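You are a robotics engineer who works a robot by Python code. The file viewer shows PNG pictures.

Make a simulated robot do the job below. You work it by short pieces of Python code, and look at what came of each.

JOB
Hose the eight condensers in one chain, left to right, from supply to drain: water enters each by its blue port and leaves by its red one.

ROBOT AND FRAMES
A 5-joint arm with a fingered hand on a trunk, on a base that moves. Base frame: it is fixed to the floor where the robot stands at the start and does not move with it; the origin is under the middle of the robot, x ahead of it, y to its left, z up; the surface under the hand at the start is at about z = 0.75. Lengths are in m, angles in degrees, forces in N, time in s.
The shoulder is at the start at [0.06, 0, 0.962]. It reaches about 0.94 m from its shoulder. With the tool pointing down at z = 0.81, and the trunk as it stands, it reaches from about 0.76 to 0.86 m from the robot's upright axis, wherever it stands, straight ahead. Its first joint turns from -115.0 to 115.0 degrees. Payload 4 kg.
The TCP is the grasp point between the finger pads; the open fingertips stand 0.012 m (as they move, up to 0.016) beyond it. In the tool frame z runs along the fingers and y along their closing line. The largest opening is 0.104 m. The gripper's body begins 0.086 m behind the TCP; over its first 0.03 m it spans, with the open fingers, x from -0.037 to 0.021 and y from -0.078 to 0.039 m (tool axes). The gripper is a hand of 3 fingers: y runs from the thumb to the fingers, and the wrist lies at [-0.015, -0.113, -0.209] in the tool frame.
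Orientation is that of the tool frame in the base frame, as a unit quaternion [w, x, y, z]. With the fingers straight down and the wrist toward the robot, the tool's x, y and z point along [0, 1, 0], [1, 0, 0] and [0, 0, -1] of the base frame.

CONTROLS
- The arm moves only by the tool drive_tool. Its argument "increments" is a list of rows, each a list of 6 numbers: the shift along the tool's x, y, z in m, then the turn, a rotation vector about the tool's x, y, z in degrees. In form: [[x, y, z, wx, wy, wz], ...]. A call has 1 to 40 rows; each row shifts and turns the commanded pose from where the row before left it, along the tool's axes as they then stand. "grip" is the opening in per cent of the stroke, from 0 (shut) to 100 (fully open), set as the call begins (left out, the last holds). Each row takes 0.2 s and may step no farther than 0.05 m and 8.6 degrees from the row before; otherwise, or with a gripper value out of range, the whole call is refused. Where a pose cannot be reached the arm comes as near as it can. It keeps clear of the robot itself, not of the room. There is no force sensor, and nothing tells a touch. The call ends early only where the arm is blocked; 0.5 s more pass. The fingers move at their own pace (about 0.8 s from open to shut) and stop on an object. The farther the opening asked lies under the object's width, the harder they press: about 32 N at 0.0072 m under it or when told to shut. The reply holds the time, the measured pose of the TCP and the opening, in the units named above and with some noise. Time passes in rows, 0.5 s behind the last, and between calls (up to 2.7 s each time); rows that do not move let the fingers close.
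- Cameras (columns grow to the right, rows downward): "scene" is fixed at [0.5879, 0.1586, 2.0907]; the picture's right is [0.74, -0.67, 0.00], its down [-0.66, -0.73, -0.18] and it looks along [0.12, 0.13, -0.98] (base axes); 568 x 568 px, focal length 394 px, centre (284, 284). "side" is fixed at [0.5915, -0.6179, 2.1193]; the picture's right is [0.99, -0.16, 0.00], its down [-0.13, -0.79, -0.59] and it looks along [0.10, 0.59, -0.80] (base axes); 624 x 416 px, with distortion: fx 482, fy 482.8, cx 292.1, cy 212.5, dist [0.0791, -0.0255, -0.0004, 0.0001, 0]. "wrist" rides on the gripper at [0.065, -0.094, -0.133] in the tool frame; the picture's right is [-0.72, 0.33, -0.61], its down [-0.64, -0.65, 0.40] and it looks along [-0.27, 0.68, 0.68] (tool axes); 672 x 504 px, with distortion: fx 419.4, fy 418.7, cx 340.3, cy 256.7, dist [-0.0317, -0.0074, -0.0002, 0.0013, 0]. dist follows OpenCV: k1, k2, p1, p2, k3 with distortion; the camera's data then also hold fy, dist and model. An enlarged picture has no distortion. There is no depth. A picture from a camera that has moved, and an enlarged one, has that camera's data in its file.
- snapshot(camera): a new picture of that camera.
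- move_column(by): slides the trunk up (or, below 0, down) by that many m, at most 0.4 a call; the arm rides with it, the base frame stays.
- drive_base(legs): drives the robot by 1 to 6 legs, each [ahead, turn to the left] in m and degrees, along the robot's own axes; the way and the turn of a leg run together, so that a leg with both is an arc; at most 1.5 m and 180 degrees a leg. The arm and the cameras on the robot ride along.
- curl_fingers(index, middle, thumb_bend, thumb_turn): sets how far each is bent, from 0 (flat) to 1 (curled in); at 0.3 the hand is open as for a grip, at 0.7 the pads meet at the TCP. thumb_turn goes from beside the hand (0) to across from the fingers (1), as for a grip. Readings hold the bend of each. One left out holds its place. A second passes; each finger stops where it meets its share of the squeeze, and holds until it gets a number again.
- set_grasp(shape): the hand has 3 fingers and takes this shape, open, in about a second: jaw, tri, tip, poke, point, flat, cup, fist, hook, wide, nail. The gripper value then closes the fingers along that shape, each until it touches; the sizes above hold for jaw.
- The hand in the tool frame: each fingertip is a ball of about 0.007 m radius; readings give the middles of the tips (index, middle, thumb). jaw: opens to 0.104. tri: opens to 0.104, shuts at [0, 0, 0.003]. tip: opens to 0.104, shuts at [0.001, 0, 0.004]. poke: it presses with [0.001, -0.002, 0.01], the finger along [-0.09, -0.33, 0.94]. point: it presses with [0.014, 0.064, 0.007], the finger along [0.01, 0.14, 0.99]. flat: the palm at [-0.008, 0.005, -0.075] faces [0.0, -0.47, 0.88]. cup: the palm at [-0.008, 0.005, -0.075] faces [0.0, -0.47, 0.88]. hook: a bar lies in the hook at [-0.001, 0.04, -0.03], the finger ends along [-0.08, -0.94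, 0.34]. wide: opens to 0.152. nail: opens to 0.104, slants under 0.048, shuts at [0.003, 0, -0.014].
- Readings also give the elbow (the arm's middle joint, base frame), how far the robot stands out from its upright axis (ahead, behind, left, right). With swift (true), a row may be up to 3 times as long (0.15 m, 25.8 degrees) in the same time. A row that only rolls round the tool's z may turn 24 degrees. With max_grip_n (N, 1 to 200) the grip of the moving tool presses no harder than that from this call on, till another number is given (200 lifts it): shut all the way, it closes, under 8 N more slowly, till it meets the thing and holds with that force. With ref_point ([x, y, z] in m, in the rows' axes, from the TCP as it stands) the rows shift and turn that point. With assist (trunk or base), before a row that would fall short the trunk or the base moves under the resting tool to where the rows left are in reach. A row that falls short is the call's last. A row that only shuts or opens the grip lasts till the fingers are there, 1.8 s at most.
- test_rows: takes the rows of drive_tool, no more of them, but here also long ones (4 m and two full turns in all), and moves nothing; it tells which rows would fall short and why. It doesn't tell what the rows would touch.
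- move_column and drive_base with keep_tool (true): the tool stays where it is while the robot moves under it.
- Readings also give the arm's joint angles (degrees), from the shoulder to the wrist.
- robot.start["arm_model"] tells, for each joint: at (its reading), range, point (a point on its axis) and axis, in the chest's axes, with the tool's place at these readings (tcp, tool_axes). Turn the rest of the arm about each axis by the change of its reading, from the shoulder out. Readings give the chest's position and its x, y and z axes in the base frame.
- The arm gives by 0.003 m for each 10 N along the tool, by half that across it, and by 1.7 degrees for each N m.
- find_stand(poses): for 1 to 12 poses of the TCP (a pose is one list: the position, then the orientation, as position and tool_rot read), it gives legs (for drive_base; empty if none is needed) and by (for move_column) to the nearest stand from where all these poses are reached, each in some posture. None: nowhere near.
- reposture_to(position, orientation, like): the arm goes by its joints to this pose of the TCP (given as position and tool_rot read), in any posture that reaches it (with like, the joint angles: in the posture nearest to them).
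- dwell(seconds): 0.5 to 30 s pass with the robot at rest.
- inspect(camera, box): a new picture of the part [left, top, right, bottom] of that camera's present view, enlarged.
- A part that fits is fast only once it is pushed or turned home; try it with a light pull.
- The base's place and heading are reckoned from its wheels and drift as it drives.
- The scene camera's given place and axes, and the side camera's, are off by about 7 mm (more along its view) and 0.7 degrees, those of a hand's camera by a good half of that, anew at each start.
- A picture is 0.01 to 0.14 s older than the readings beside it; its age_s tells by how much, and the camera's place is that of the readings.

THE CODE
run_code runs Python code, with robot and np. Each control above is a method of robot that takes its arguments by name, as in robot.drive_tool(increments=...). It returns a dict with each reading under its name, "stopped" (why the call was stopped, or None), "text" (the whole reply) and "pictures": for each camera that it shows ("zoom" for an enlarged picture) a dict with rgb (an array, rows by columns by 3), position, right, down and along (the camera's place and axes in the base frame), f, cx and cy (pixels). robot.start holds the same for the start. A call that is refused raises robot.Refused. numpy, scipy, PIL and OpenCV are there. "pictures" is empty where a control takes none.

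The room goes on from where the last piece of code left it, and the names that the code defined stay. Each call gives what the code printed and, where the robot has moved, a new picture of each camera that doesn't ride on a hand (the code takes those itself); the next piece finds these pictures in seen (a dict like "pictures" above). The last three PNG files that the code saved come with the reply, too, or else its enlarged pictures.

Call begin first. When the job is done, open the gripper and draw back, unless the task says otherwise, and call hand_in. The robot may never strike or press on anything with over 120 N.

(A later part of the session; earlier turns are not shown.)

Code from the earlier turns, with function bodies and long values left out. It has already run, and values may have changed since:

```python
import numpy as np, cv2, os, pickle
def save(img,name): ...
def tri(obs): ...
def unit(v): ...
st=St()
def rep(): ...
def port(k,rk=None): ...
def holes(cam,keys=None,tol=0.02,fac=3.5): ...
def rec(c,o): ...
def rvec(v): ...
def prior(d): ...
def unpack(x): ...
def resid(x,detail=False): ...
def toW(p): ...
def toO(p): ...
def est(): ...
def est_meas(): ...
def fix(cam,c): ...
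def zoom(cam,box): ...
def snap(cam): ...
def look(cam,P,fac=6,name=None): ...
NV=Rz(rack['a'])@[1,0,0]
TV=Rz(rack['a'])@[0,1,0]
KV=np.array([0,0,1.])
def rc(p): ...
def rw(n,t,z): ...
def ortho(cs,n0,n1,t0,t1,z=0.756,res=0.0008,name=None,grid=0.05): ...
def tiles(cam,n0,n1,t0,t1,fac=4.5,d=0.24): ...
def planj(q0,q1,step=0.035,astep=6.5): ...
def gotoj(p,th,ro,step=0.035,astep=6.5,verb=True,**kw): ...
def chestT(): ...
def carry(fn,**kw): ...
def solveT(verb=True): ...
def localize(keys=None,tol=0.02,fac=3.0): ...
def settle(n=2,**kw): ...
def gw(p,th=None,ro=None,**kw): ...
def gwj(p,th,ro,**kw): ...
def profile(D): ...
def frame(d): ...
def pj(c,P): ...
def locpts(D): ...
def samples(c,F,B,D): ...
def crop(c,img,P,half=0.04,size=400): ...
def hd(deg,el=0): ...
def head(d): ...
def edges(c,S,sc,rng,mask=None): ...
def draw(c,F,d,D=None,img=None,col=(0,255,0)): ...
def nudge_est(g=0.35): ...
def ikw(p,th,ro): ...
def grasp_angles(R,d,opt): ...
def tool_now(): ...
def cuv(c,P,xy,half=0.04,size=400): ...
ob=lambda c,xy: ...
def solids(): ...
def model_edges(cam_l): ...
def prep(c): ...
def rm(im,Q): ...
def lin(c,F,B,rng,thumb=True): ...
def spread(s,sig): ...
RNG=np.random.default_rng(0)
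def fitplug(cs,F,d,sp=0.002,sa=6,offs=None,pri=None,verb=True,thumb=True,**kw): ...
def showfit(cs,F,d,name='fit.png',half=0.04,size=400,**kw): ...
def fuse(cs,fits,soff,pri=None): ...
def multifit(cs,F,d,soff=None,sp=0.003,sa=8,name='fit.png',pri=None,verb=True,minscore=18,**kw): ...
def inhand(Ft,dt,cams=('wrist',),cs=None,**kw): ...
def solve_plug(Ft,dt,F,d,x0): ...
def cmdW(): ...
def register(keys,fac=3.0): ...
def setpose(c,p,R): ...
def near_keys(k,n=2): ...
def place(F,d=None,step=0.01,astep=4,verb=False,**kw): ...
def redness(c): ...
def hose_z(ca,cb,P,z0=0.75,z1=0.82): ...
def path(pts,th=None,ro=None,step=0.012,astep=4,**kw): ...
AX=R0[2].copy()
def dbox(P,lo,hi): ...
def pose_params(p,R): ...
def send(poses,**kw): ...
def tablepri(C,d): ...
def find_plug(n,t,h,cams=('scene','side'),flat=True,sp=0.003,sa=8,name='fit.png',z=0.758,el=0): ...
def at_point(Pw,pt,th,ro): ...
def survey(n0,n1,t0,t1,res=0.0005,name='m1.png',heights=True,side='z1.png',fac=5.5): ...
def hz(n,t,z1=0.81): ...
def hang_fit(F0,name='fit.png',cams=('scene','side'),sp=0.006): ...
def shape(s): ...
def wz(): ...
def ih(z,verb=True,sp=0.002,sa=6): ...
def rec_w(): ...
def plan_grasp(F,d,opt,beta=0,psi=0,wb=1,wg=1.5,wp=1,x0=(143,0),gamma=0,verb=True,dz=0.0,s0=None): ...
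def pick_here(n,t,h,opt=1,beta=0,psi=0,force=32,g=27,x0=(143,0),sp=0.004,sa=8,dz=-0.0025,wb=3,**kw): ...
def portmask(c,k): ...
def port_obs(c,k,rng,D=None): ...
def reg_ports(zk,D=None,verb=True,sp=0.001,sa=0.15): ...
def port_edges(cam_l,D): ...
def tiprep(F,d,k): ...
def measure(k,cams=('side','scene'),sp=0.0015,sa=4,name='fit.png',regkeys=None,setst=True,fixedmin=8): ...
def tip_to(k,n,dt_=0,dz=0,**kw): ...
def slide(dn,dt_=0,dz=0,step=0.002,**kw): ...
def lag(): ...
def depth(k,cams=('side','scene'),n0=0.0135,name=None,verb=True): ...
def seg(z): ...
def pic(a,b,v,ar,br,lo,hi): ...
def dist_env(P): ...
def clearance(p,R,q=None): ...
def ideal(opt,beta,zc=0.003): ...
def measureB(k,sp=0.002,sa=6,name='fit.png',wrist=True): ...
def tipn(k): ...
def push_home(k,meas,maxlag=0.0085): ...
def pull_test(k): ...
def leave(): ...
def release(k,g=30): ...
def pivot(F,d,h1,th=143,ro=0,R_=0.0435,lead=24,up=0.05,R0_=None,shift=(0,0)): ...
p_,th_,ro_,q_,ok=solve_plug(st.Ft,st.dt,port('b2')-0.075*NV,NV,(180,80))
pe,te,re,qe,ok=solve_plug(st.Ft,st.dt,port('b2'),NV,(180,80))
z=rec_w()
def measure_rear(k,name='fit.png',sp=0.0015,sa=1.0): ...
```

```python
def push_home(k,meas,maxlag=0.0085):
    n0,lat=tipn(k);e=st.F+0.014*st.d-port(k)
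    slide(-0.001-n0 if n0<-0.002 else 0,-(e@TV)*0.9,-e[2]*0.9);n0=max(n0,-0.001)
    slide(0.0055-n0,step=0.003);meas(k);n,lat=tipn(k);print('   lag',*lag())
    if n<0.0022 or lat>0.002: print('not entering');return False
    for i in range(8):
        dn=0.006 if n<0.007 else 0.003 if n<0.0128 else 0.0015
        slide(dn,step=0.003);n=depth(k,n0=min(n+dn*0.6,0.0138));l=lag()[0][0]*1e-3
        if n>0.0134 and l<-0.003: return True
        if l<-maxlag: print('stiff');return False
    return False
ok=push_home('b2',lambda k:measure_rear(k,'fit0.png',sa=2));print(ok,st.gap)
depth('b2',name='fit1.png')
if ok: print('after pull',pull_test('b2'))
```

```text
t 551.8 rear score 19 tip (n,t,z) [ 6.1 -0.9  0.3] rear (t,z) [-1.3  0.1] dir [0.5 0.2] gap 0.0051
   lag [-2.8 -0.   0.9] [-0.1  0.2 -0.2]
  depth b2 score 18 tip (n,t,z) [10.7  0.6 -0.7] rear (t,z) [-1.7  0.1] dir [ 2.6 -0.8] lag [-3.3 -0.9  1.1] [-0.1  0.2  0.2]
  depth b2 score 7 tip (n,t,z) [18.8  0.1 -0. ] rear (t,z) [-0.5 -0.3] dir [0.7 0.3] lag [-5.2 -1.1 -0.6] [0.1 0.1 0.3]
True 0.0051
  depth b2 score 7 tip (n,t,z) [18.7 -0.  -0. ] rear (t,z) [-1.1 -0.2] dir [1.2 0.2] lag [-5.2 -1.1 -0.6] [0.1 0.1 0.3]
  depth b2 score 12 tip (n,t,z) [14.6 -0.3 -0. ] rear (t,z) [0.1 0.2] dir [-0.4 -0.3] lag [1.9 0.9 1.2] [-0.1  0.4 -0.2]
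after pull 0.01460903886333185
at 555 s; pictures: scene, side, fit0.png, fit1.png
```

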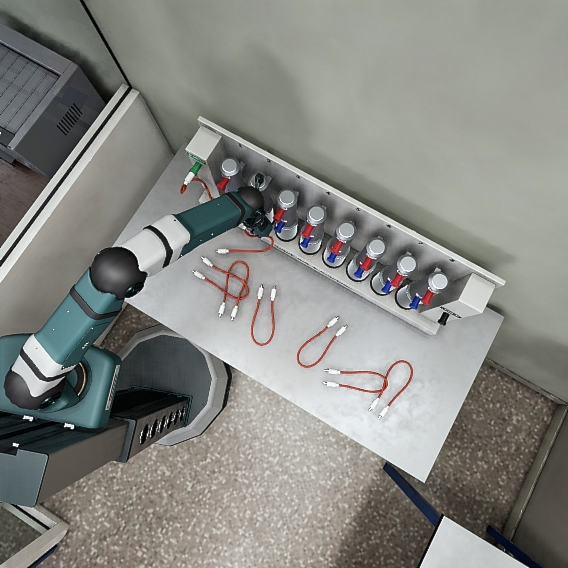

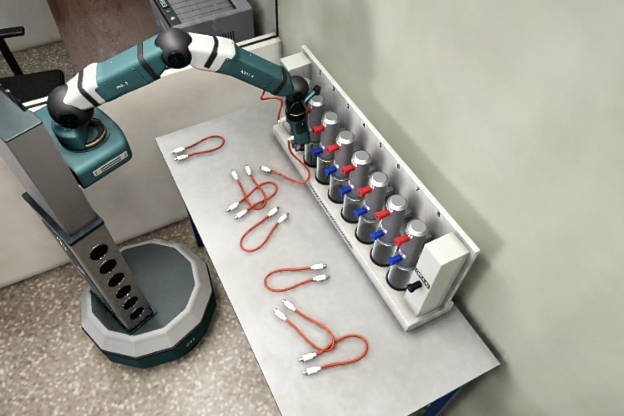

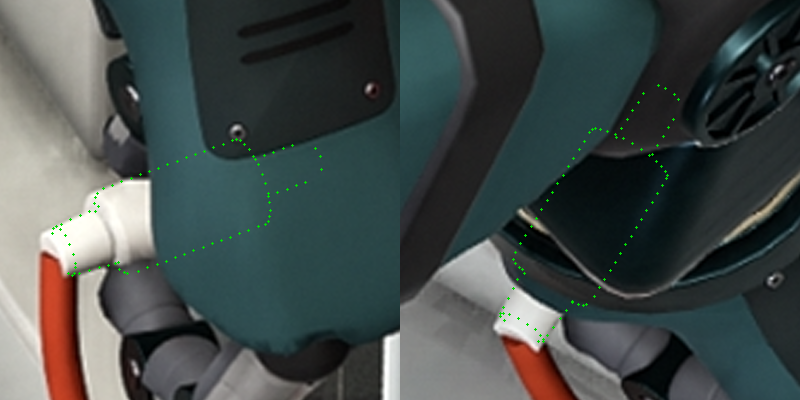

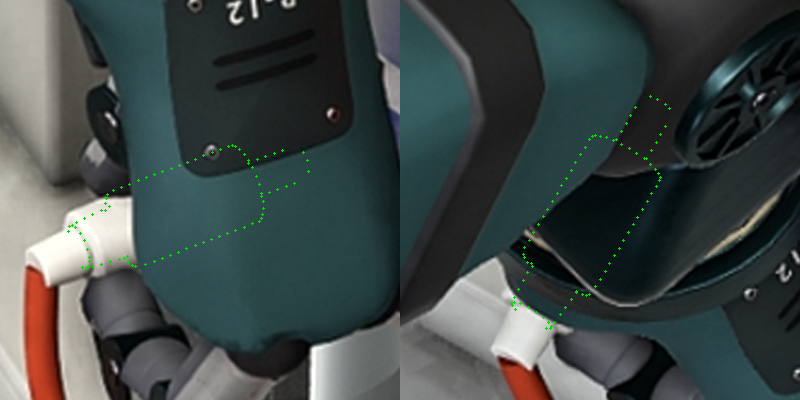

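```python
def depth(k,cams=('side','scene'),n0=0.0135,name=None,verb=True,span=(-0.008,-0.004,0,),free=1.0):
    F=port(k)+(n0-0.014)*NV;cs=[look(c,F-0.02*NV,7) for c in cams];best=None;P=port(k)
    def pr(C,d):
        Q=C+0.02*d-P
        return ((Q@TV)**2+Q[:,2]**2)/(0.0008*free)**2+((d@TV)**2+d[:,2]**2)/(0.05*free)**2
    for dn in span:
        F1,d1=fitplug(cs,F+dn*NV,NV,0.0015,2.5*free,pri=pr,verb=False)
        if best is None or st.score>best[0]: best=(st.score,F1,d1)
    st.sw,F,d=best;st.F,st.d=F,d
    if name: showfit(cs,F,d,name,size=500)
    if verb: print('  depth',k,'score %.0f'%st.sw,tiprep(F,d,k),'lag',*lag())
    return (F+0.014*d-port(k))@NV
depth('b2',n0=0.012,span=(-0.012,-0.009,-0.006,-0.003,0,0.002),name='fit.png',free=2)
w=snap('wrist');save(w['rgb'],'w.png')
```

```text
depth b2 score 26 tip (n,t,z) [ 6.2  0.8 -0.4] rear (t,z) [-2.4  1. ] dir [ 3.6 -1.5] lag [-0.9  0.2  1.4] [-0.1  0.2 -0.1]
at 555 s; pictures: fit.png, w.png
```

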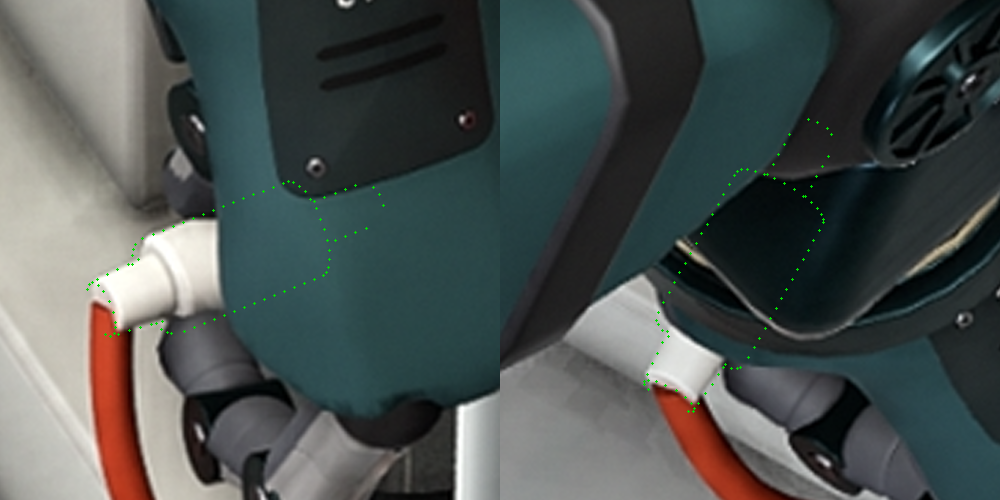

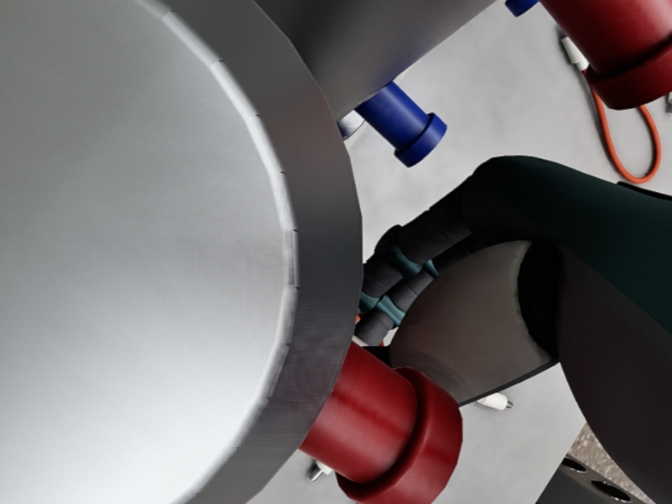

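```python
c=7.8
for tgt in (14.5,17.0,18.5,20.0):
    slide((tgt-c)*1e-3,step=0.003);c=tgt;print(tgt,'lag',*lag(),'-> hand at',round(tgt+lag()[0][0]+1.3,1))
depth('b2',name='fit.png',span=(-0.005,-0.0025,0))
```

```text
14.5 lag [-5.4 -0.5  0. ] [0.2 0.2 0.4] -> hand at 10.4
17.0 lag [-6.9 -0.4 -0.1] [0.2 0.2 0.6] -> hand at 11.4
18.5 lag [-5.6  0.4 -0.2] [0.1 0.3 0.7] -> hand at 14.2
20.0 lag [-6.8 -0.3 -0.2] [0.  0.2 0.5] -> hand at 14.5
  depth b2 score 37 tip (n,t,z) [14.3  0.2 -0.1] rear (t,z) [-1.   0.2] dir [ 1.4 -0.3] lag [-6.8 -0.3 -0.2] [0.  0.2 0.5]
at 558 s; pictures: scene, side, fit.png
```

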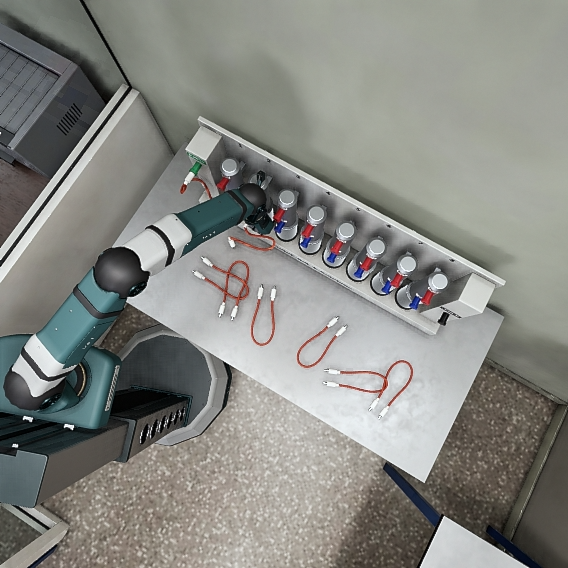

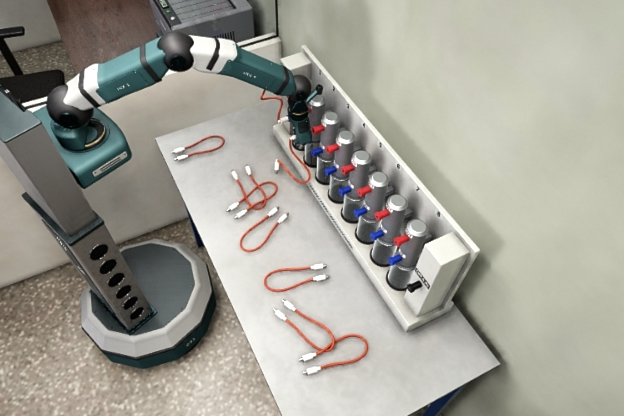

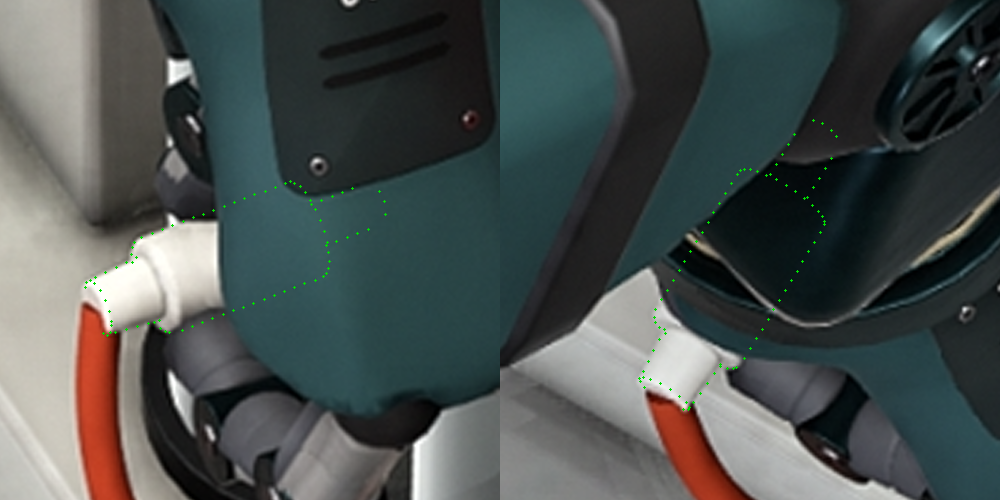

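```python
def pull_test(k):
    l=lag()[0][0]*1e-3;slide(l-0.0035,step=0.003);n=depth(k,span=(-0.005,-0.0025,0));slide(0.003,step=0.003);return n
n=pull_test('b2')
if n>0.013:
    release('b2')
    gwj(rw(-0.25,0.15,1.12),155,0)
    depth('b2',name='fit.png',span=(0,))
    zd=look('side',rw(-0.08,-0.16,0.85),4,'z1.png');zs=look('scene',rw(-0.08,-0.16,0.83),5,'z2.png')
```

```text
depth b2 score 23 tip (n,t,z) [13.5  0.3  0.5] rear (t,z) [0.4 1. ] dir [-0.1 -0.6] lag [1.1 1.3 0.8] [-0.1  0.5 -0.1]
(0.009, 'thumbbase', 'r2')
t 569.9 p [0.467  0.7892 1.1212] err mm [0.1 0.3 1.3] fk [-1.1 -1.4  2.1] ang [-0.1  0.   0.2] q [ -5.2   4.3 125.6  25.1   0.1] gap 0.033
  depth b2 score 129 tip (n,t,z) [14.1  0.  -0.2] rear (t,z) [0.3 0.9] dir [-0.4 -1.2] lag [-0.6 -0.4  1.7] [-0.1  0.   0.2]
at 570 s; pictures: scene, side, fit.png, z1.png, z2.png
```

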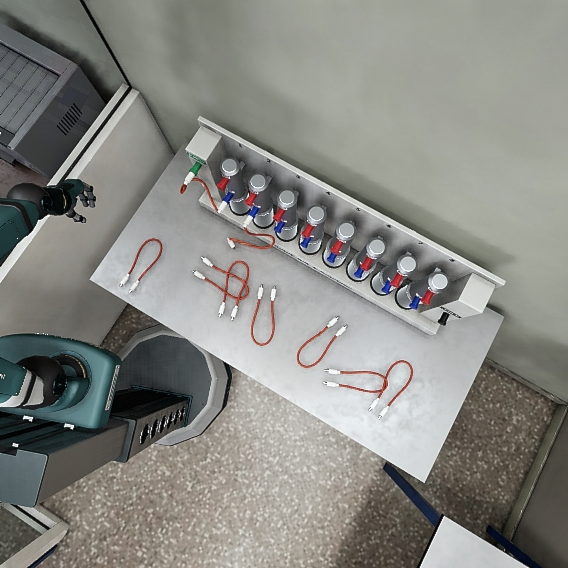

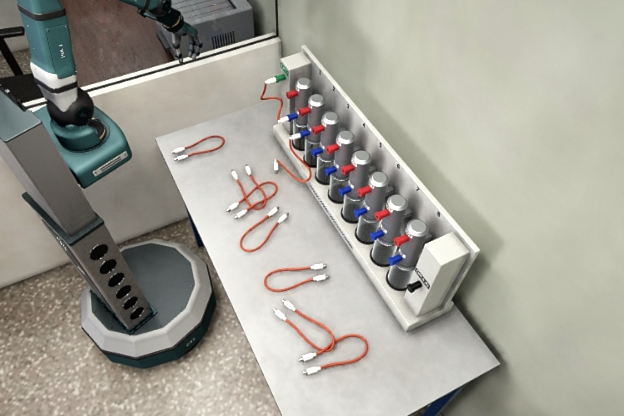

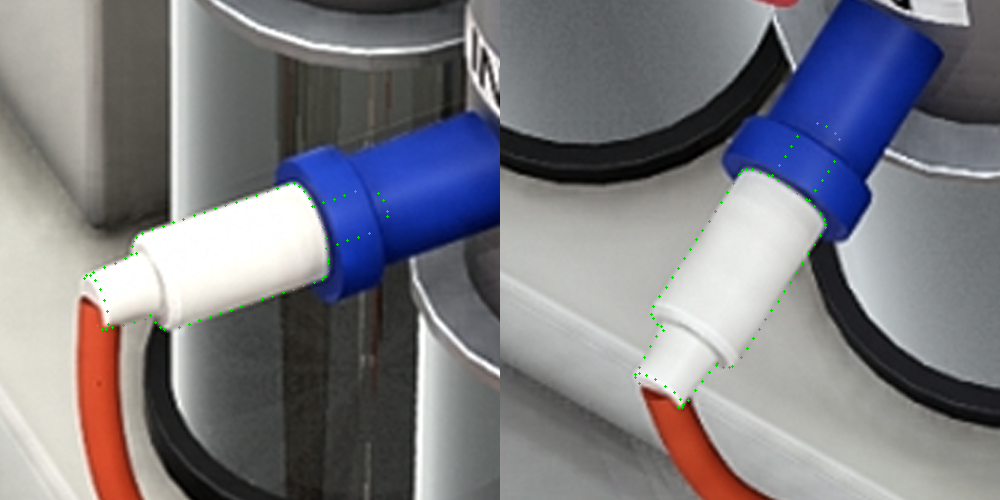

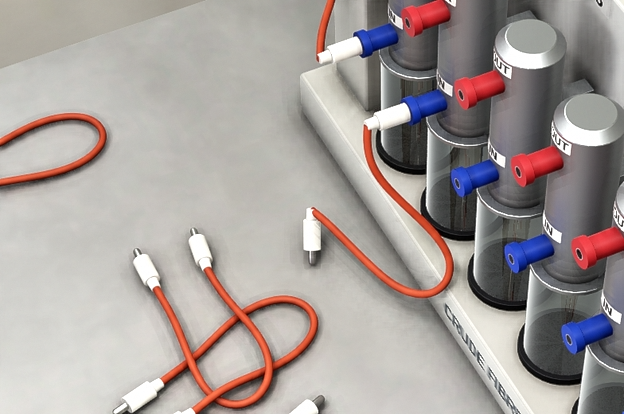

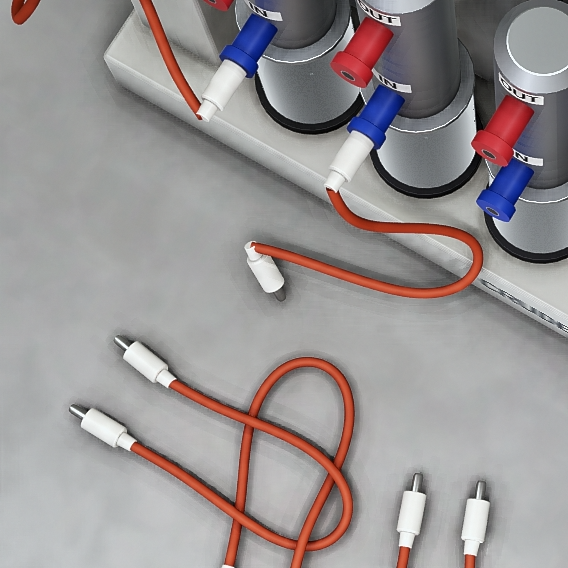

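```python
def stand_fit(js,jd,ts,td,name='fit.png'):
    J=tri([(zs,js),(zd,jd)]);Tp=tri([(zs,ts),(zd,td)]);d=unit(Tp[0]-J[0]);F=(J[0]+0.0375*d+Tp[0]-0.014*d)/2
    print('len %.1f'%(np.linalg.norm(Tp[0]-J[0])*1e3),np.round([J[1][0]*1e3,Tp[1][0]*1e3],1))
    cs=[look(c,F-0.012*d,7) for c in ('side','scene')];best=None
    for i in range(3):
        F1,d1=fitplug(cs,F+RNG.normal(0,0.001,3)*(i>0),d,0.002,6,verb=False)
        if best is None or st.score>best[0]: best=(st.score,F1,d1)
    _,F,d=best;showfit(cs,F,d,name);print('score %.0f'%best[0],rc(F),head(d));return F,d
def side_plans(F,d,betas=(0,4,8,12),opts=(-1,)):
    for opt in opts:
        for beta in betas:
            p_,th_,ro_,q_,ok=solve_plug(*ideal(opt,beta),F,d,(110,-90*opt));R=ikw(p_,th_,ro_)[0]
            tips=np.array([[0.006,0.023,0.004],[-0.011,0.023,0.004],[0,-0.023,0.003]])
            print(opt,beta,round(th_),round(ro_),q_[[0,1,3,5]].round(),ok,clearance(p_,R,q_),'lowest tip',((p_+tips@R.T)[:,2].min()-0.7575).round(4))
Fh,dh=stand_fit((251,246),(311,212),(282,298),(313,261))
side_plans(Fh,dh,opts=(-1,1))
```

```text
len 45.5 [0.5 0.5]
score 158 [-0.0721 -0.1357  0.7632] (np.float64(-116.5), np.float64(-50.9))
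-1 0 102 52 [ 32.  87.  99. -85.] True (0.0187, 'hand[-8, -30, -14]', 'table') lowest tip 0.0121
-1 4 106 50 [ 32.  84. 102. -80.] True (0.0209, 'hand[-8, -30, -14]', 'table') lowest tip 0.0126
-1 8 110 47 [ 32.  81. 103. -75.] True (0.0231, 'hand[-8, -30, -14]', 'table') lowest tip 0.0132
-1 12 114 45 [ 32.  78. 105. -69.] True (0.0254, 'hand[-8, -30, -14]', 'table') lowest tip 0.0138
1 0 107 -126 [ 24.  88.  99. -79.] True (-0.001, 'hand[-8, 34, -92]', 'table') lowest tip -0.0032
1 4 111 -123 [ 24.  85. 101. -75.] True (-0.001, 'hand[-2, 38, -86]', 'table') lowest tip -0.0034
1 8 115 -121 [ 24.  82. 103. -70.] True (-0.001, 'hand[2, 42, -68]', 'table') lowest tip -0.0035
1 12 119 -119 [ 24.  79. 104. -64.] True (-0.001, 'hand[12, 38, -68]', 'table') lowest tip -0.0035
at 570 s; pictures: fit.png
```

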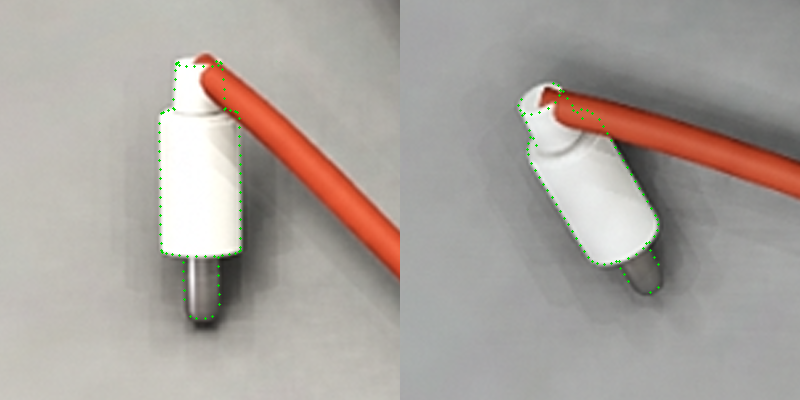

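```python
settle(2,grip=60);print(st.tips)
mt=np.array([-0.011,0.0375,0.004]);th_,ro_=113,78
A=at_point(rw(-0.080,-0.163,0.7615),mt,th_,ro_);B_=at_point(rw(-0.078,-0.112,0.7615),mt,th_,ro_);R_=ikw(A,th_,ro_)[0]
print([rc(A+R_@t_) for t_ in st.tips],clearance(A,R_))
gwj(rw(-0.22,-0.1,0.95),135,50,verb=False)
gw(A-0.05*NV+0.04*KV,th_,ro_,verb=False);settle(1);nudge_est(0.25)
path([A-0.03*NV+0.005*KV,A],step=0.008);rep()
look('side',rw(-0.08,-0.14,0.78),7,'z3.png')
gw(B_,step=0.004)
look('side',rw(-0.08,-0.14,0.78),7,'z4.png')
path([B_-0.012*TV,B_-0.012*TV-0.05*NV+0.03*KV],step=0.008)
zd=look('side',rw(-0.08,-0.12,0.78),7,'z1.png');zs=look('scene',rw(-0.08,-0.12,0.78),7,'z2.png')
```

```text
[[ 0.0059  0.0374  0.0046]
 [-0.0109  0.0384  0.0036]
 [-0.0005 -0.0394  0.0039]]
[array([-0.0725, -0.1607,  0.7765]), array([-0.0799, -0.164 ,  0.7617]), array([-0.1088, -0.0927,  0.7773])] (0.026, 'hand[-10, -26, -18]', 'table')
Traceback (most recent call last):
  File "code82", line 6, in <module>
    gwj(rw(-0.22,-0.1,0.95),135,50,verb=False)
    ~~~^^^^^^^^^^^^^^^^^^^^^^^^^^^^^^^^^^^^^^^
  File "code16", line 25, in gwj
    def gwj(p,th,ro,**kw): return gotoj(toO(p),th,ro,**kw)
                                  ~~~~~^^^^^^^^^^^^^^^^^^^
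  File "code13", line 10, in gotoj
    if not ok: raise ValueError(f'unreachable {q1}')
               ^^^^^^^^^^^^^^^^^^^^^^^^^^^^^^^^^^^^^
ValueError: unreachable [ 32.5858  32.7035   0.     147.0648   0.     -44.7683  50.    ]
at 571 s; pictures: scene, side
```

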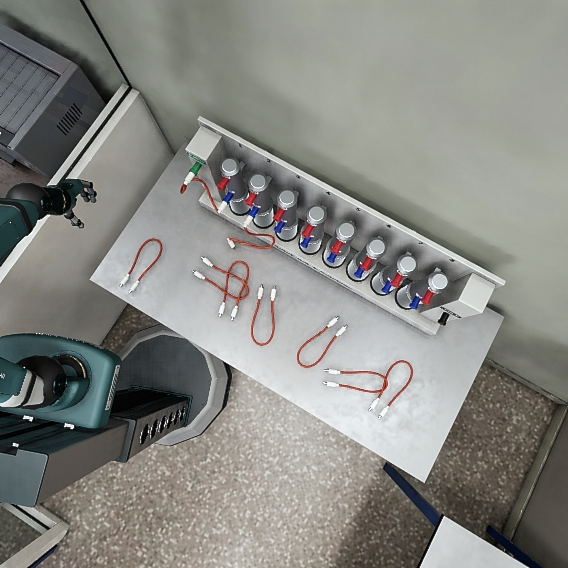

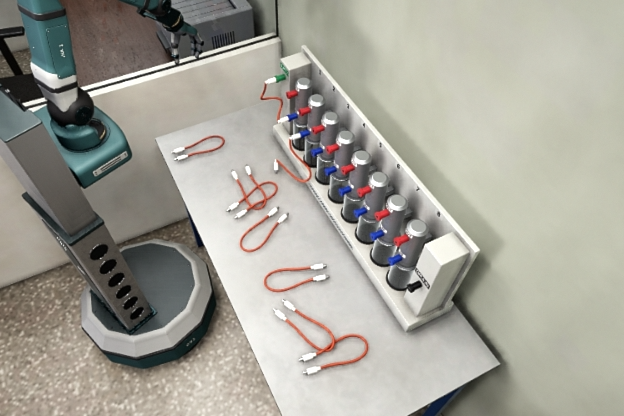

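```python
gwj(rw(-0.17,-0.1,0.92),135,50,verb=False)
gw(A-0.05*NV+0.04*KV,th_,ro_,verb=False);settle(1);nudge_est(0.25)
path([A-0.03*NV+0.005*KV,A],step=0.008);rep()
gw(B_,step=0.004)
look('side',rw(-0.08,-0.14,0.78),7,'z4.png')
path([B_-0.012*TV,B_-0.012*TV-0.05*NV+0.03*KV],step=0.008)
zd=look('side',rw(-0.08,-0.12,0.78),7,'z1.png');zs=look('scene',rw(-0.08,-0.12,0.78),7,'z2.png')
```

```text
t 578.8 p [0.696  0.5653 0.7761] err mm [-1.5 -1.9 -0. ] fk [-1.4 -2.   1.1] ang [-0.3  0.2  0.2] q [ 33.1  83.  106.6 -76.8  78.1] gap 0.0604
t 581.9 p [0.6837 0.6136 0.7765] err mm [ 1.7 -0.7  0.4] fk [ 0.1 -1.6  1.6] ang [-0.2  0.4  0.2] q [ 27.9  83.  107.4 -77.6  78.2] gap 0.0604
at 584 s; pictures: scene, side, z4.png, z1.png, z2.png
```

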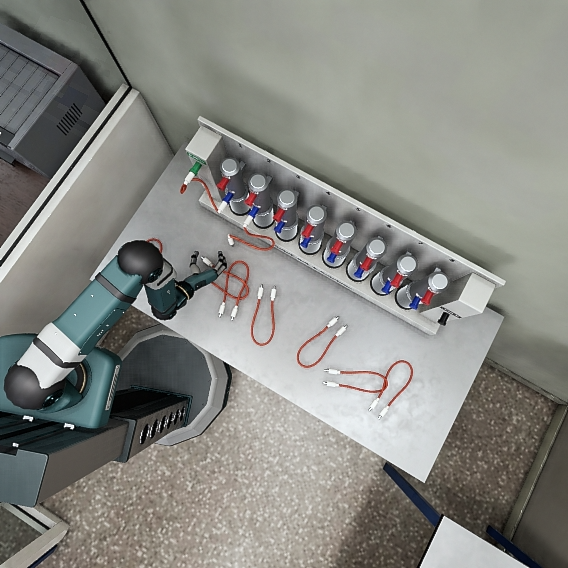

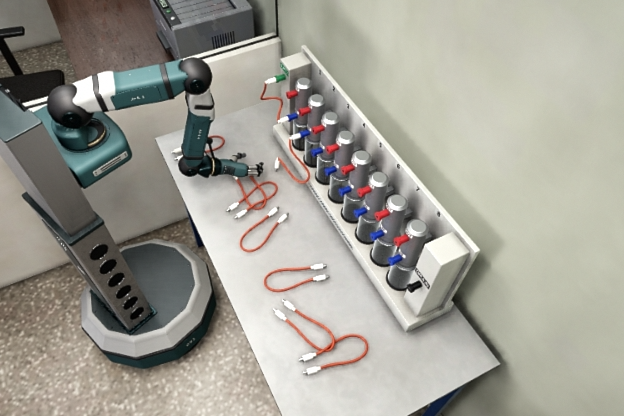

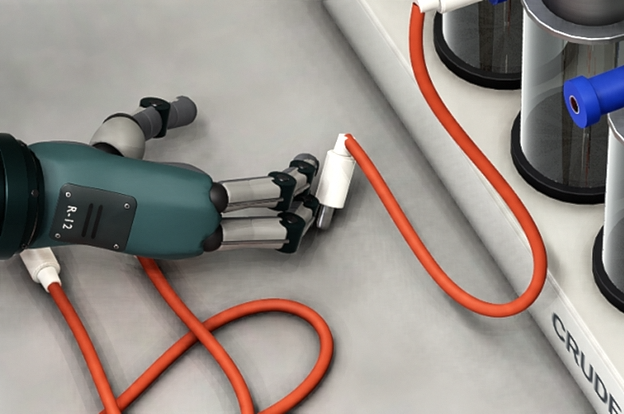

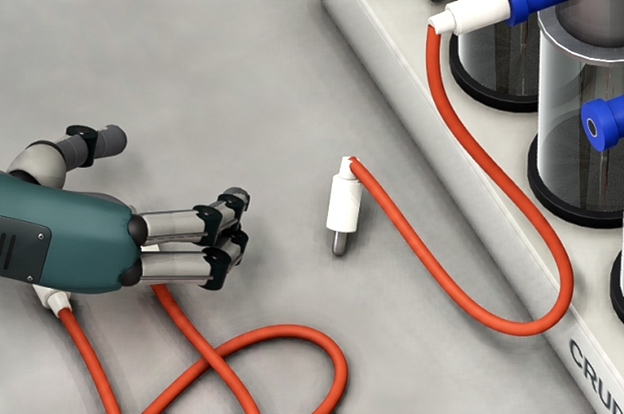

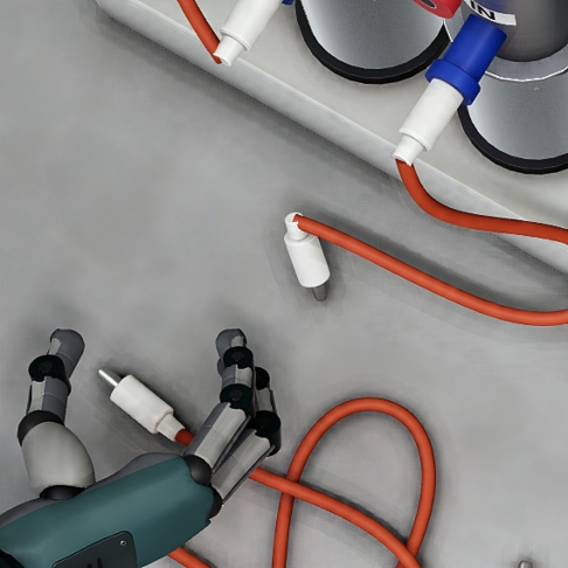

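```python
def hose_dir(J,cs,L=0.025):
    best=None;V_=RNG.standard_normal((6000,3));V_/=np.linalg.norm(V_,axis=1)[:,None];sc=np.zeros(len(V_))
    for c in cs:
        for l in (0.5*L,0.75*L,L): sc+=np.minimum(rm(redness(c),pj(c,J+l*V_)[None])[0],8)
    e=np.argsort(-sc)[:4];return unit(V_[e].mean(0))
def finger_room(p,R,J,h,gap=0.03):
    Hs=J+np.linspace(0,0.06,25)[:,None]*h;o=gap/2+0.007;out=[]
    for pts in ([(0.006,o,0.004),(0.008,o+0.014,-0.008),(0.01,o+0.024,-0.028)],[(0,-o,0.003),(0,-o-0.008,-0.02)]):
        pts=np.array(pts);P=np.concatenate([np.linspace(a,b,6) for a,b in zip(pts,pts[1:])]);P=p+P@R.T
        out.append(round((np.linalg.norm(P[:,None]-Hs[None],axis=2).min()-0.0115)*1e3,1))
    return out
def side_plans(F,d,betas=(0,4,8,12),opts=(-1,)):
    cs=[look(c,F-0.03*d,7) for c in ('side','scene')];J=F-0.0375*d;h=hose_dir(J,cs);st.h=h
    print('hose dir',head(h),'angle to plug %.0f'%np.degrees(np.arccos(h@d)))
    for opt in opts:
        for beta in betas:
            p_,th_,ro_,q_,ok=solve_plug(*ideal(opt,beta),F,d,(110,-90*opt));R=ikw(p_,th_,ro_)[0]
            tips=np.array([[0.006,0.023,0.004],[-0.011,0.023,0.004],[0,-0.023,0.003]])
            print(opt,beta,round(th_),round(ro_),q_[[0,1,3,5]].round(),ok,clearance(p_,R,q_),'lowest tip',((p_+tips@R.T)[:,2].min()-0.7575).round(4),'hose in tool',(R.T@h).round(2),'room',finger_room(p_,R,J,h,0.026),finger_room(p_,R,J,h,0.011))
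Fh,dh=stand_fit((293,217),(348,159),(321,298),(338,255))
side_plans(Fh,dh)
```

```text
len 53.6 [0.7 0.3]
score 161 [-0.0659 -0.127   0.7631] (np.float64(-132.3), np.float64(-55.3))
hose dir (np.float64(-83.7), np.float64(-2.2)) angle to plug 66
-1 0 110 61 [ 31.  83. 101. -74.] True (0.0251, 'hand[-8, -30, -14]', 'table') lowest tip 0.015 hose in tool [-0.41  0.87 -0.28] room [np.float64(-8.0), np.float64(15.5)] [np.float64(-10.3), np.float64(10.9)]
-1 4 113 58 [ 31.  80. 103. -70.] True (0.0269, 'hand[-8, -30, -14]', 'table') lowest tip 0.0149 hose in tool [-0.43  0.86 -0.28] room [np.float64(-6.7), np.float64(15.5)] [np.float64(-10.3), np.float64(10.9)]
-1 8 117 56 [ 31.  78. 104. -65.] True (0.0289, 'hand[-8, -30, -14]', 'table') lowest tip 0.0149 hose in tool [-0.45  0.85 -0.28] room [np.float64(-5.1), np.float64(15.5)] [np.float64(-9.0), np.float64(10.9)]
-1 12 121 53 [ 31.  75. 104. -59.] True (0.0308, 'hand[-8, -30, -14]', 'table') lowest tip 0.0149 hose in tool [-0.48  0.83 -0.28] room [np.float64(-3.4), np.float64(15.5)] [np.float64(-7.4), np.float64(10.9)]
at 584 s; pictures: fit.png
```

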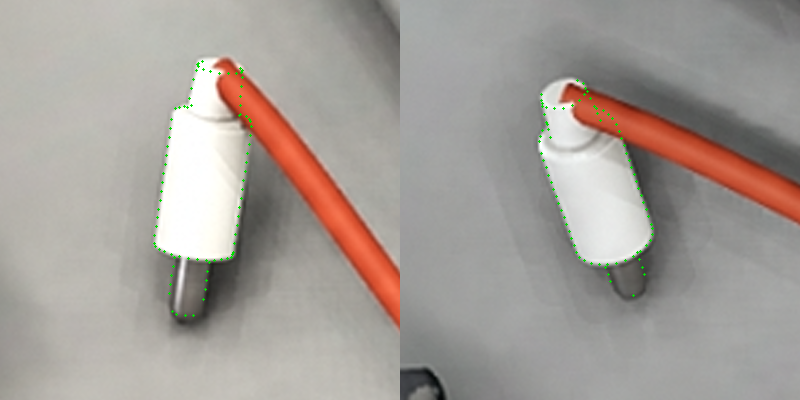

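```python
th_,ro_=118,100
A=at_point(rw(-0.063,-0.158,0.7645),mt,th_,ro_);B_=at_point(rw(-0.072,-0.085,0.7645),mt,th_,ro_);R_=ikw(A,th_,ro_)[0]
print([rc(A+R_@t_) for t_ in st.tips],clearance(A,R_),rc(A+R_@[-0.012,0.05,-0.012]))
path([(A-0.045*NV+0.012*KV,th_,ro_),A-0.02*NV+0.002*KV,A],step=0.008);rep()
gw(B_,step=0.004)
look('side',rw(-0.08,-0.12,0.78),7,'z4.png')
path([B_-0.018*TV,B_-0.022*TV-0.05*NV+0.03*KV],step=0.006)
zd=look('side',rw(-0.08,-0.12,0.78),7,'z1.png');zs=look('scene',rw(-0.08,-0.12,0.78),7,'z2.png')
```

```text
[array([-0.0555, -0.1621,  0.7791]), array([-0.063 , -0.159 ,  0.7643]), array([-0.0815, -0.0943,  0.8048])] (0.0291, 'hand[-18, 30, -62]', 'table') [-0.0735 -0.1754  0.7631]
t 587.5 p [0.7188 0.5736 0.7914] err mm [0.3 0.5 1.1] fk [-0.2 -0.9  1.5] ang [-0.2  0.2  0.1] q [ 32.   79.1 106.2 -67.2 100. ] gap 0.0604
t 591.7 p [0.6855 0.6373 0.7908] err mm [-0.1 -0.6  0.5] fk [ 0.3 -2.3  1.9] ang [-0.3  0.2  0. ] q [ 25.   79.2 109.1 -70.4  99.9] gap 0.0604
at 595 s; pictures: scene, side, z4.png, z1.png, z2.png
```

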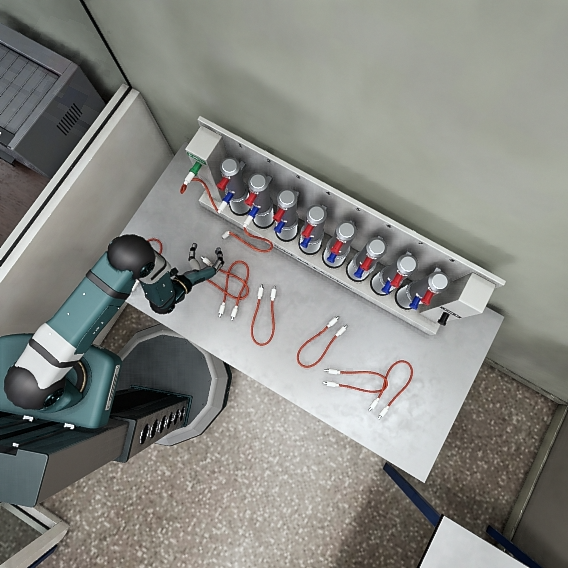

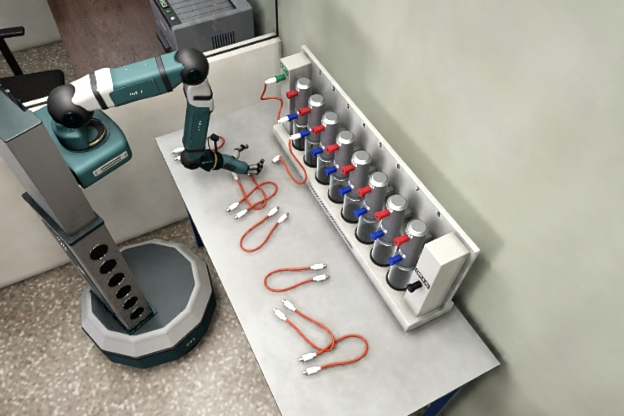

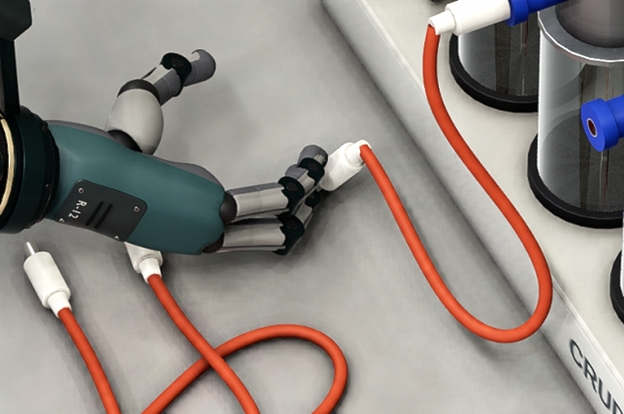

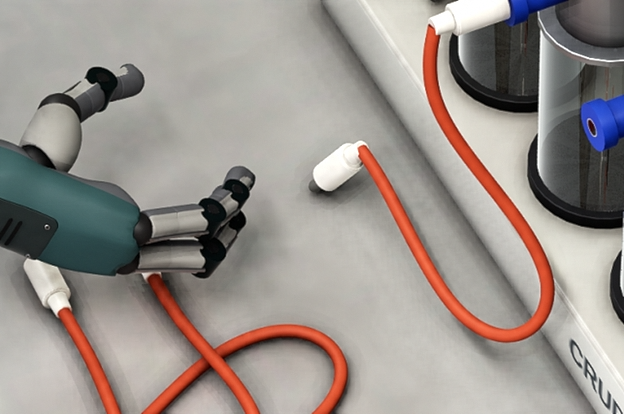

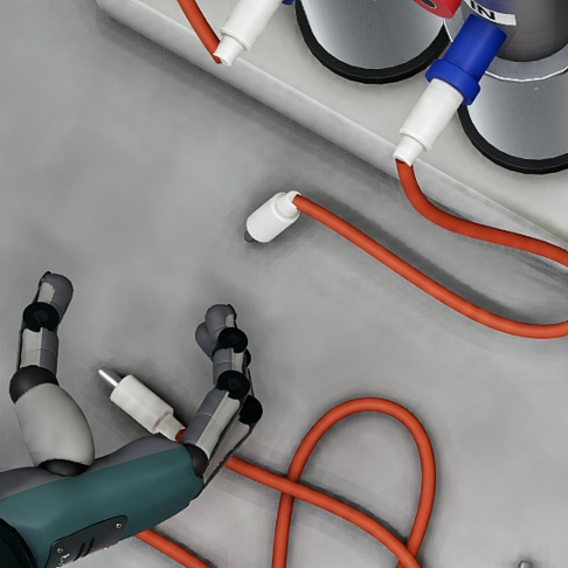

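```python
Fh,dh=stand_fit((295,198),(361,148),(247,238),(312,188))
side_plans(Fh,dh,betas=(-4,0,4,8),opts=(-1,1))
```

```text
len 53.1 [0.3 0.3]
score 169 [-0.0575 -0.0906  0.763 ] (np.float64(132.3), np.float64(-54.8))
hose dir (np.float64(-89.2), np.float64(-5.1)) angle to plug 111
-1 -4 115 114 [ 28.  85.  99. -69.] True (-0.0002, 'hand[-24, 30, -82]', 'table') lowest tip -0.0019 hose in tool [ 0.39  0.83 -0.41] room [np.float64(9.9), np.float64(15.5)] [np.float64(6.3), np.float64(10.9)]
-1 0 118 112 [ 28.  82. 101. -65.] True (0.0062, 'hand[-24, 30, -82]', 'table') lowest tip -0.0018 hose in tool [ 0.36  0.84 -0.41] room [np.float64(10.0), np.float64(15.5)] [np.float64(6.4), np.float64(10.9)]
-1 4 122 109 [ 28.  80. 102. -60.] True (0.0117, 'hand[-16, 34, -62]', 'table') lowest tip -0.0016 hose in tool [ 0.33  0.85 -0.42] room [np.float64(10.0), np.float64(15.5)] [np.float64(6.5), np.float64(10.9)]
-1 8 125 107 [ 28.  78. 103. -55.] True (0.0165, 'hand[-16, 34, -62]', 'table') lowest tip -0.0013 hose in tool [ 0.3   0.85 -0.42] room [np.float64(10.1), np.float64(15.5)] [np.float64(6.7), np.float64(10.9)]
1 -4 113 -68 [ 22.  78. 103. -68.] True (0.0243, 'hand[10, -28, -18]', 'table') lowest tip 0.0121 hose in tool [-0.31 -0.71  0.63] room [np.float64(24.9), np.float64(18.6)] [np.float64(21.2), np.float64(14.9)]
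1 0 116 -66 [ 22.  76. 103. -63.] True (0.0263, 'hand[10, -28, -18]', 'table') lowest tip 0.0119 hose in tool [-0.36 -0.69  0.63] room [np.float64(25.0), np.float64(18.6)] [np.float64(21.2), np.float64(14.9)]
1 4 120 -63 [ 22.  74. 104. -58.] True (0.0284, 'hand[10, -28, -18]', 'table') lowest tip 0.0117 hose in tool [-0.4  -0.67  0.62] room [np.float64(25.0), np.float64(18.7)] [np.float64(21.3), np.float64(14.9)]
1 8 123 -61 [ 22.  72. 103. -52.] True (0.0304, 'hand[10, -26, -18]', 'table') lowest tip 0.0115 hose in tool [-0.45 -0.65  0.61] room [np.float64(25.0), np.float64(18.7)] [np.float64(21.3), np.float64(14.9)]
at 595 s; pictures: fit.png
```

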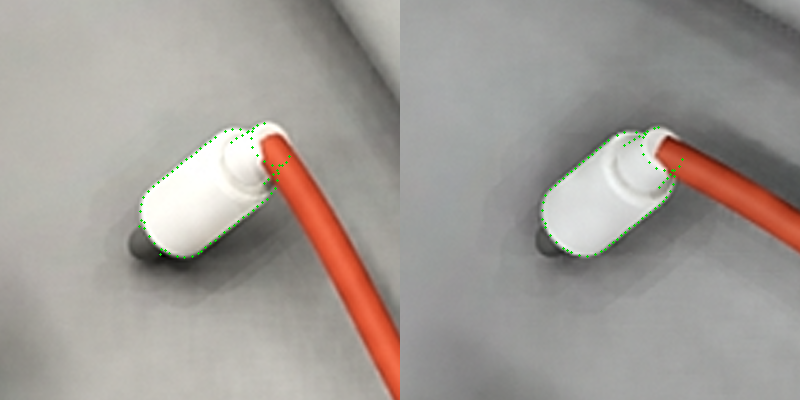

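```python
def side_pick(F,d,opt,beta,via=None,zc=0.0026,g=34):
    gp,gth,gro,q_,ok=solve_plug(*ideal(opt,beta,zc),F,d,(115,-80*opt));Rg=ikw(gp,gth,gro)[0]
    if not ok: raise ValueError('no grasp')
    a=Rg@AX;pre=gp-0.02*Rg[:,2]
    pts=list(via or [])+[(pre-0.04*a+[0,0,0.025],gth,gro),pre]
    path(pts,step=0.02,astep=6,grip=42);settle(1);nudge_est(0.2)
    z=look('wrist',F-0.012*d,3.2);z['wmin']=75
    F1,d1=fitplug([z],F,d,0.002,4,thumb=False,verb=False);s1=st.score;ims=[showfit([z],F1,d1,None)]
    v=unit(F-z['position']);e=F1-F;print('wrist score %.0f'%s1,'diff',(np.array([e@NV,e@TV,e[2]])*1e3).round(1),'depth %.1f'%(e@v*1e3),head(d1))
    if s1<35 or np.linalg.norm(e)>0.005: save(ims[0],'fit.png');raise ValueError('check')
    Fg=F+e-0.6*(e@v)*v;m=unit(np.cross(v,d1));dg=unit(d-(d@m)*m)
    st.Ft,st.dt=ideal(opt,beta,zc)
    gp,gth,gro,q_,ok=solve_plug(st.Ft,st.dt,Fg,dg,(gth,gro))
    gw(gp,gth,gro,step=0.005,grip=g,verb=False);settle(1,grip=26)
    z0=rec_w();z0['wmin']=75;Ft,dt=ih(z0);ims.append(showfit([z0],*z0['fit'],None));C=Ft-dt*(0.0137 if opt>0 else 0.0183)
    if st.score>30 and (abs(C[2]-zc)>0.0035 or abs(C[0])>0.004): save(np.hstack(ims),'fit.png');raise ValueError(f'plug moved {C}')
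    settle(3,grip=0,max_grip_n=15);settle(2,grip=0,max_grip_n=32)
    gw(toW(st.cp)+[0,0,0.025]-0.01*NV,step=0.01,verb=False)
    z2=rec_w();z2['wmin']=75;st.Ft,st.dt=ih(z2);ims.append(showfit([z2],*z2['fit'],None));save(np.hstack(ims),'fit.png');rep()
side_pick(Fh,dh,1,2,via=[(rw(-0.16,-0.1,0.88),125,90),(rw(-0.16,-0.08,0.90),130,-60)])
look('side',toW(st.cp),6,'z1.png');
```

```text
wrist score 83 diff [-0.7 -0.8  0.5] depth -0.6 (np.float64(133.9), np.float64(-53.2))
  t 605.3 score 57 C [-0.7  1.   4.1] beta -2.7 psi -2.8 tips [[21.5, 3.5], [20.8, 4.2], [-22.0, 2.2]]
  t 609.1 score 57 C [-1.  -0.4  2.6] beta 0.7 psi 0.4 tips [[11.7, 3.9], [10.8, 3.9], [-12.0, 2.9]]
t 609.1 p [0.7186 0.6091 0.8015] err mm [ 1.2 -0.4  0.4] fk [ 0.  -0.8  1.2] ang [-0.1 -0.4 -0.1] q [ 22.5  70.5 108.9 -61.6 -64.7] gap 0.0065
at 609 s; pictures: scene, side, fit.png, z1.png
```

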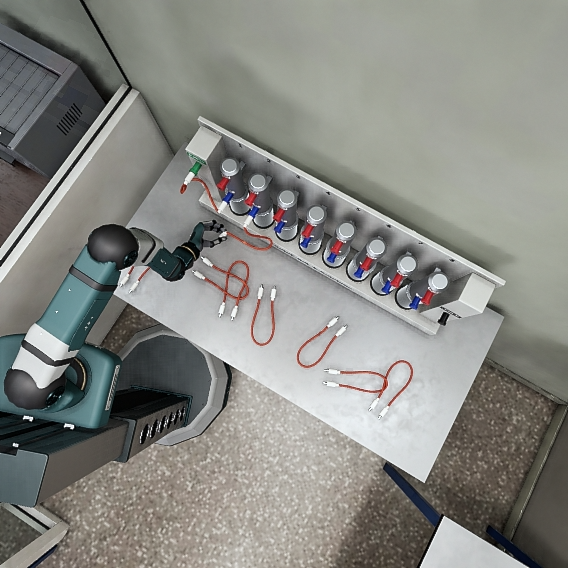

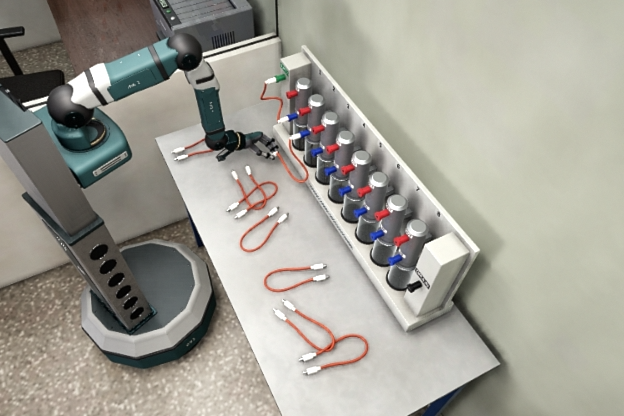

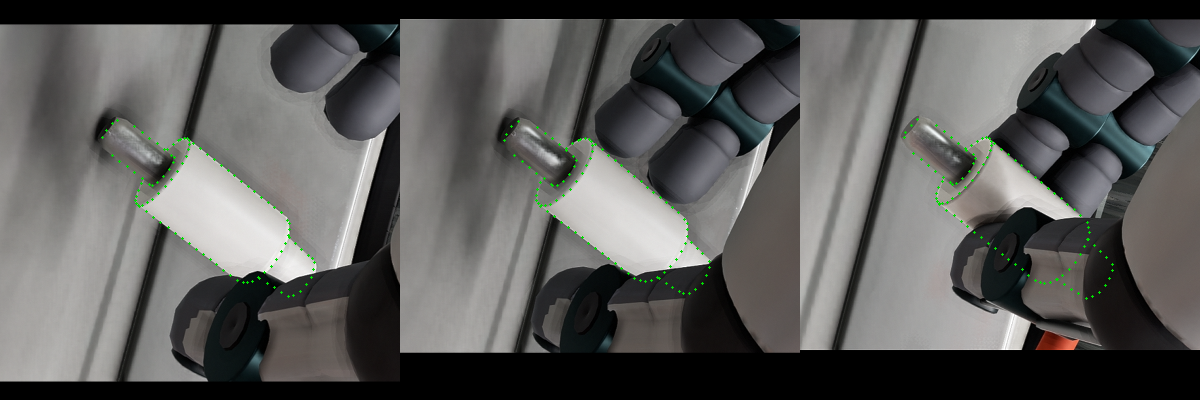

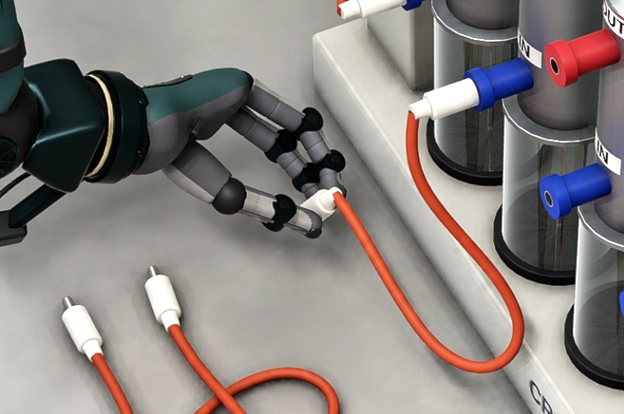

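```python
def approach(k,opt,via=(),dist=0.075,lift=0.0):
    p_,th_,ro_,q_,ok=solve_plug(st.Ft,st.dt,port(k)-dist*NV,NV,(180,85*opt))
    pe,te,re,qe,ok2=solve_plug(st.Ft,st.dt,port(k)+0.001*NV,NV,(180,85*opt));print('end pose',round(te),round(re),qe[[0,1,3,5]].round(),ok2,clearance(pe,ikw(pe,te,re)[0],qe))
    if not(ok and ok2): raise ValueError('unreachable')
    path(list(via)+[(p_-0.04*NV+lift*KV,th_,ro_),(p_,th_,ro_)],step=0.016,astep=5)
    z=rec_w();z['wmin']=75;st.Ft,st.dt=ih(z,sp=0.003);st.Ftm=st.Ft.copy();st.zw=z
    if st.gap<0.001 or st.score<20: showfit([z],*z['fit']);raise ValueError('plug lost?')
approach('r1',1,[(rw(-0.15,-0.12,0.86),135,-25),(rw(-0.19,-0.12,0.95),155,20)])
tip_to('r1',-0.012);settle(1)
measure('r1',name='fit0.png')
tip_to('r1',-0.003,step=0.004);settle(1)
measure('r1',name='fit1.png')
look('side',rw(-0.07,-0.12,0.96),4,'z1.png');
```

```text
end pose 179 82 [28. 47. 71. 62.] True (0.0177, 'hand[10, -18, -22]', 'r1')
  t 616.8 score 11 C [ 1.9 -2.6  5.2] beta -0.5 psi -7.3 tips [[7.7, 3.9], [12.1, 6.2], [-9.9, 1.8]]
Traceback (most recent call last):
  File "code88", line 9, in <module>
    approach('r1',1,[(rw(-0.15,-0.12,0.86),135,-25),(rw(-0.19,-0.12,0.95),155,20)])
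    ~~~~~~~~^^^^^^^^^^^^^^^^^^^^^^^^^^^^^^^^^^^^^^^^^^^^^^^^^^^^^^^^^^^^^^^^^^^^^^^
  File "code88", line 8, in approach
    if st.gap<0.001 or st.score<20: showfit([z],*z['fit']);raise ValueError('plug lost?')
                                                           ^^^^^^^^^^^^^^^^^^^^^^^^^^^^^^
ValueError: plug lost?
at 617 s; pictures: scene, side, fit.png
```

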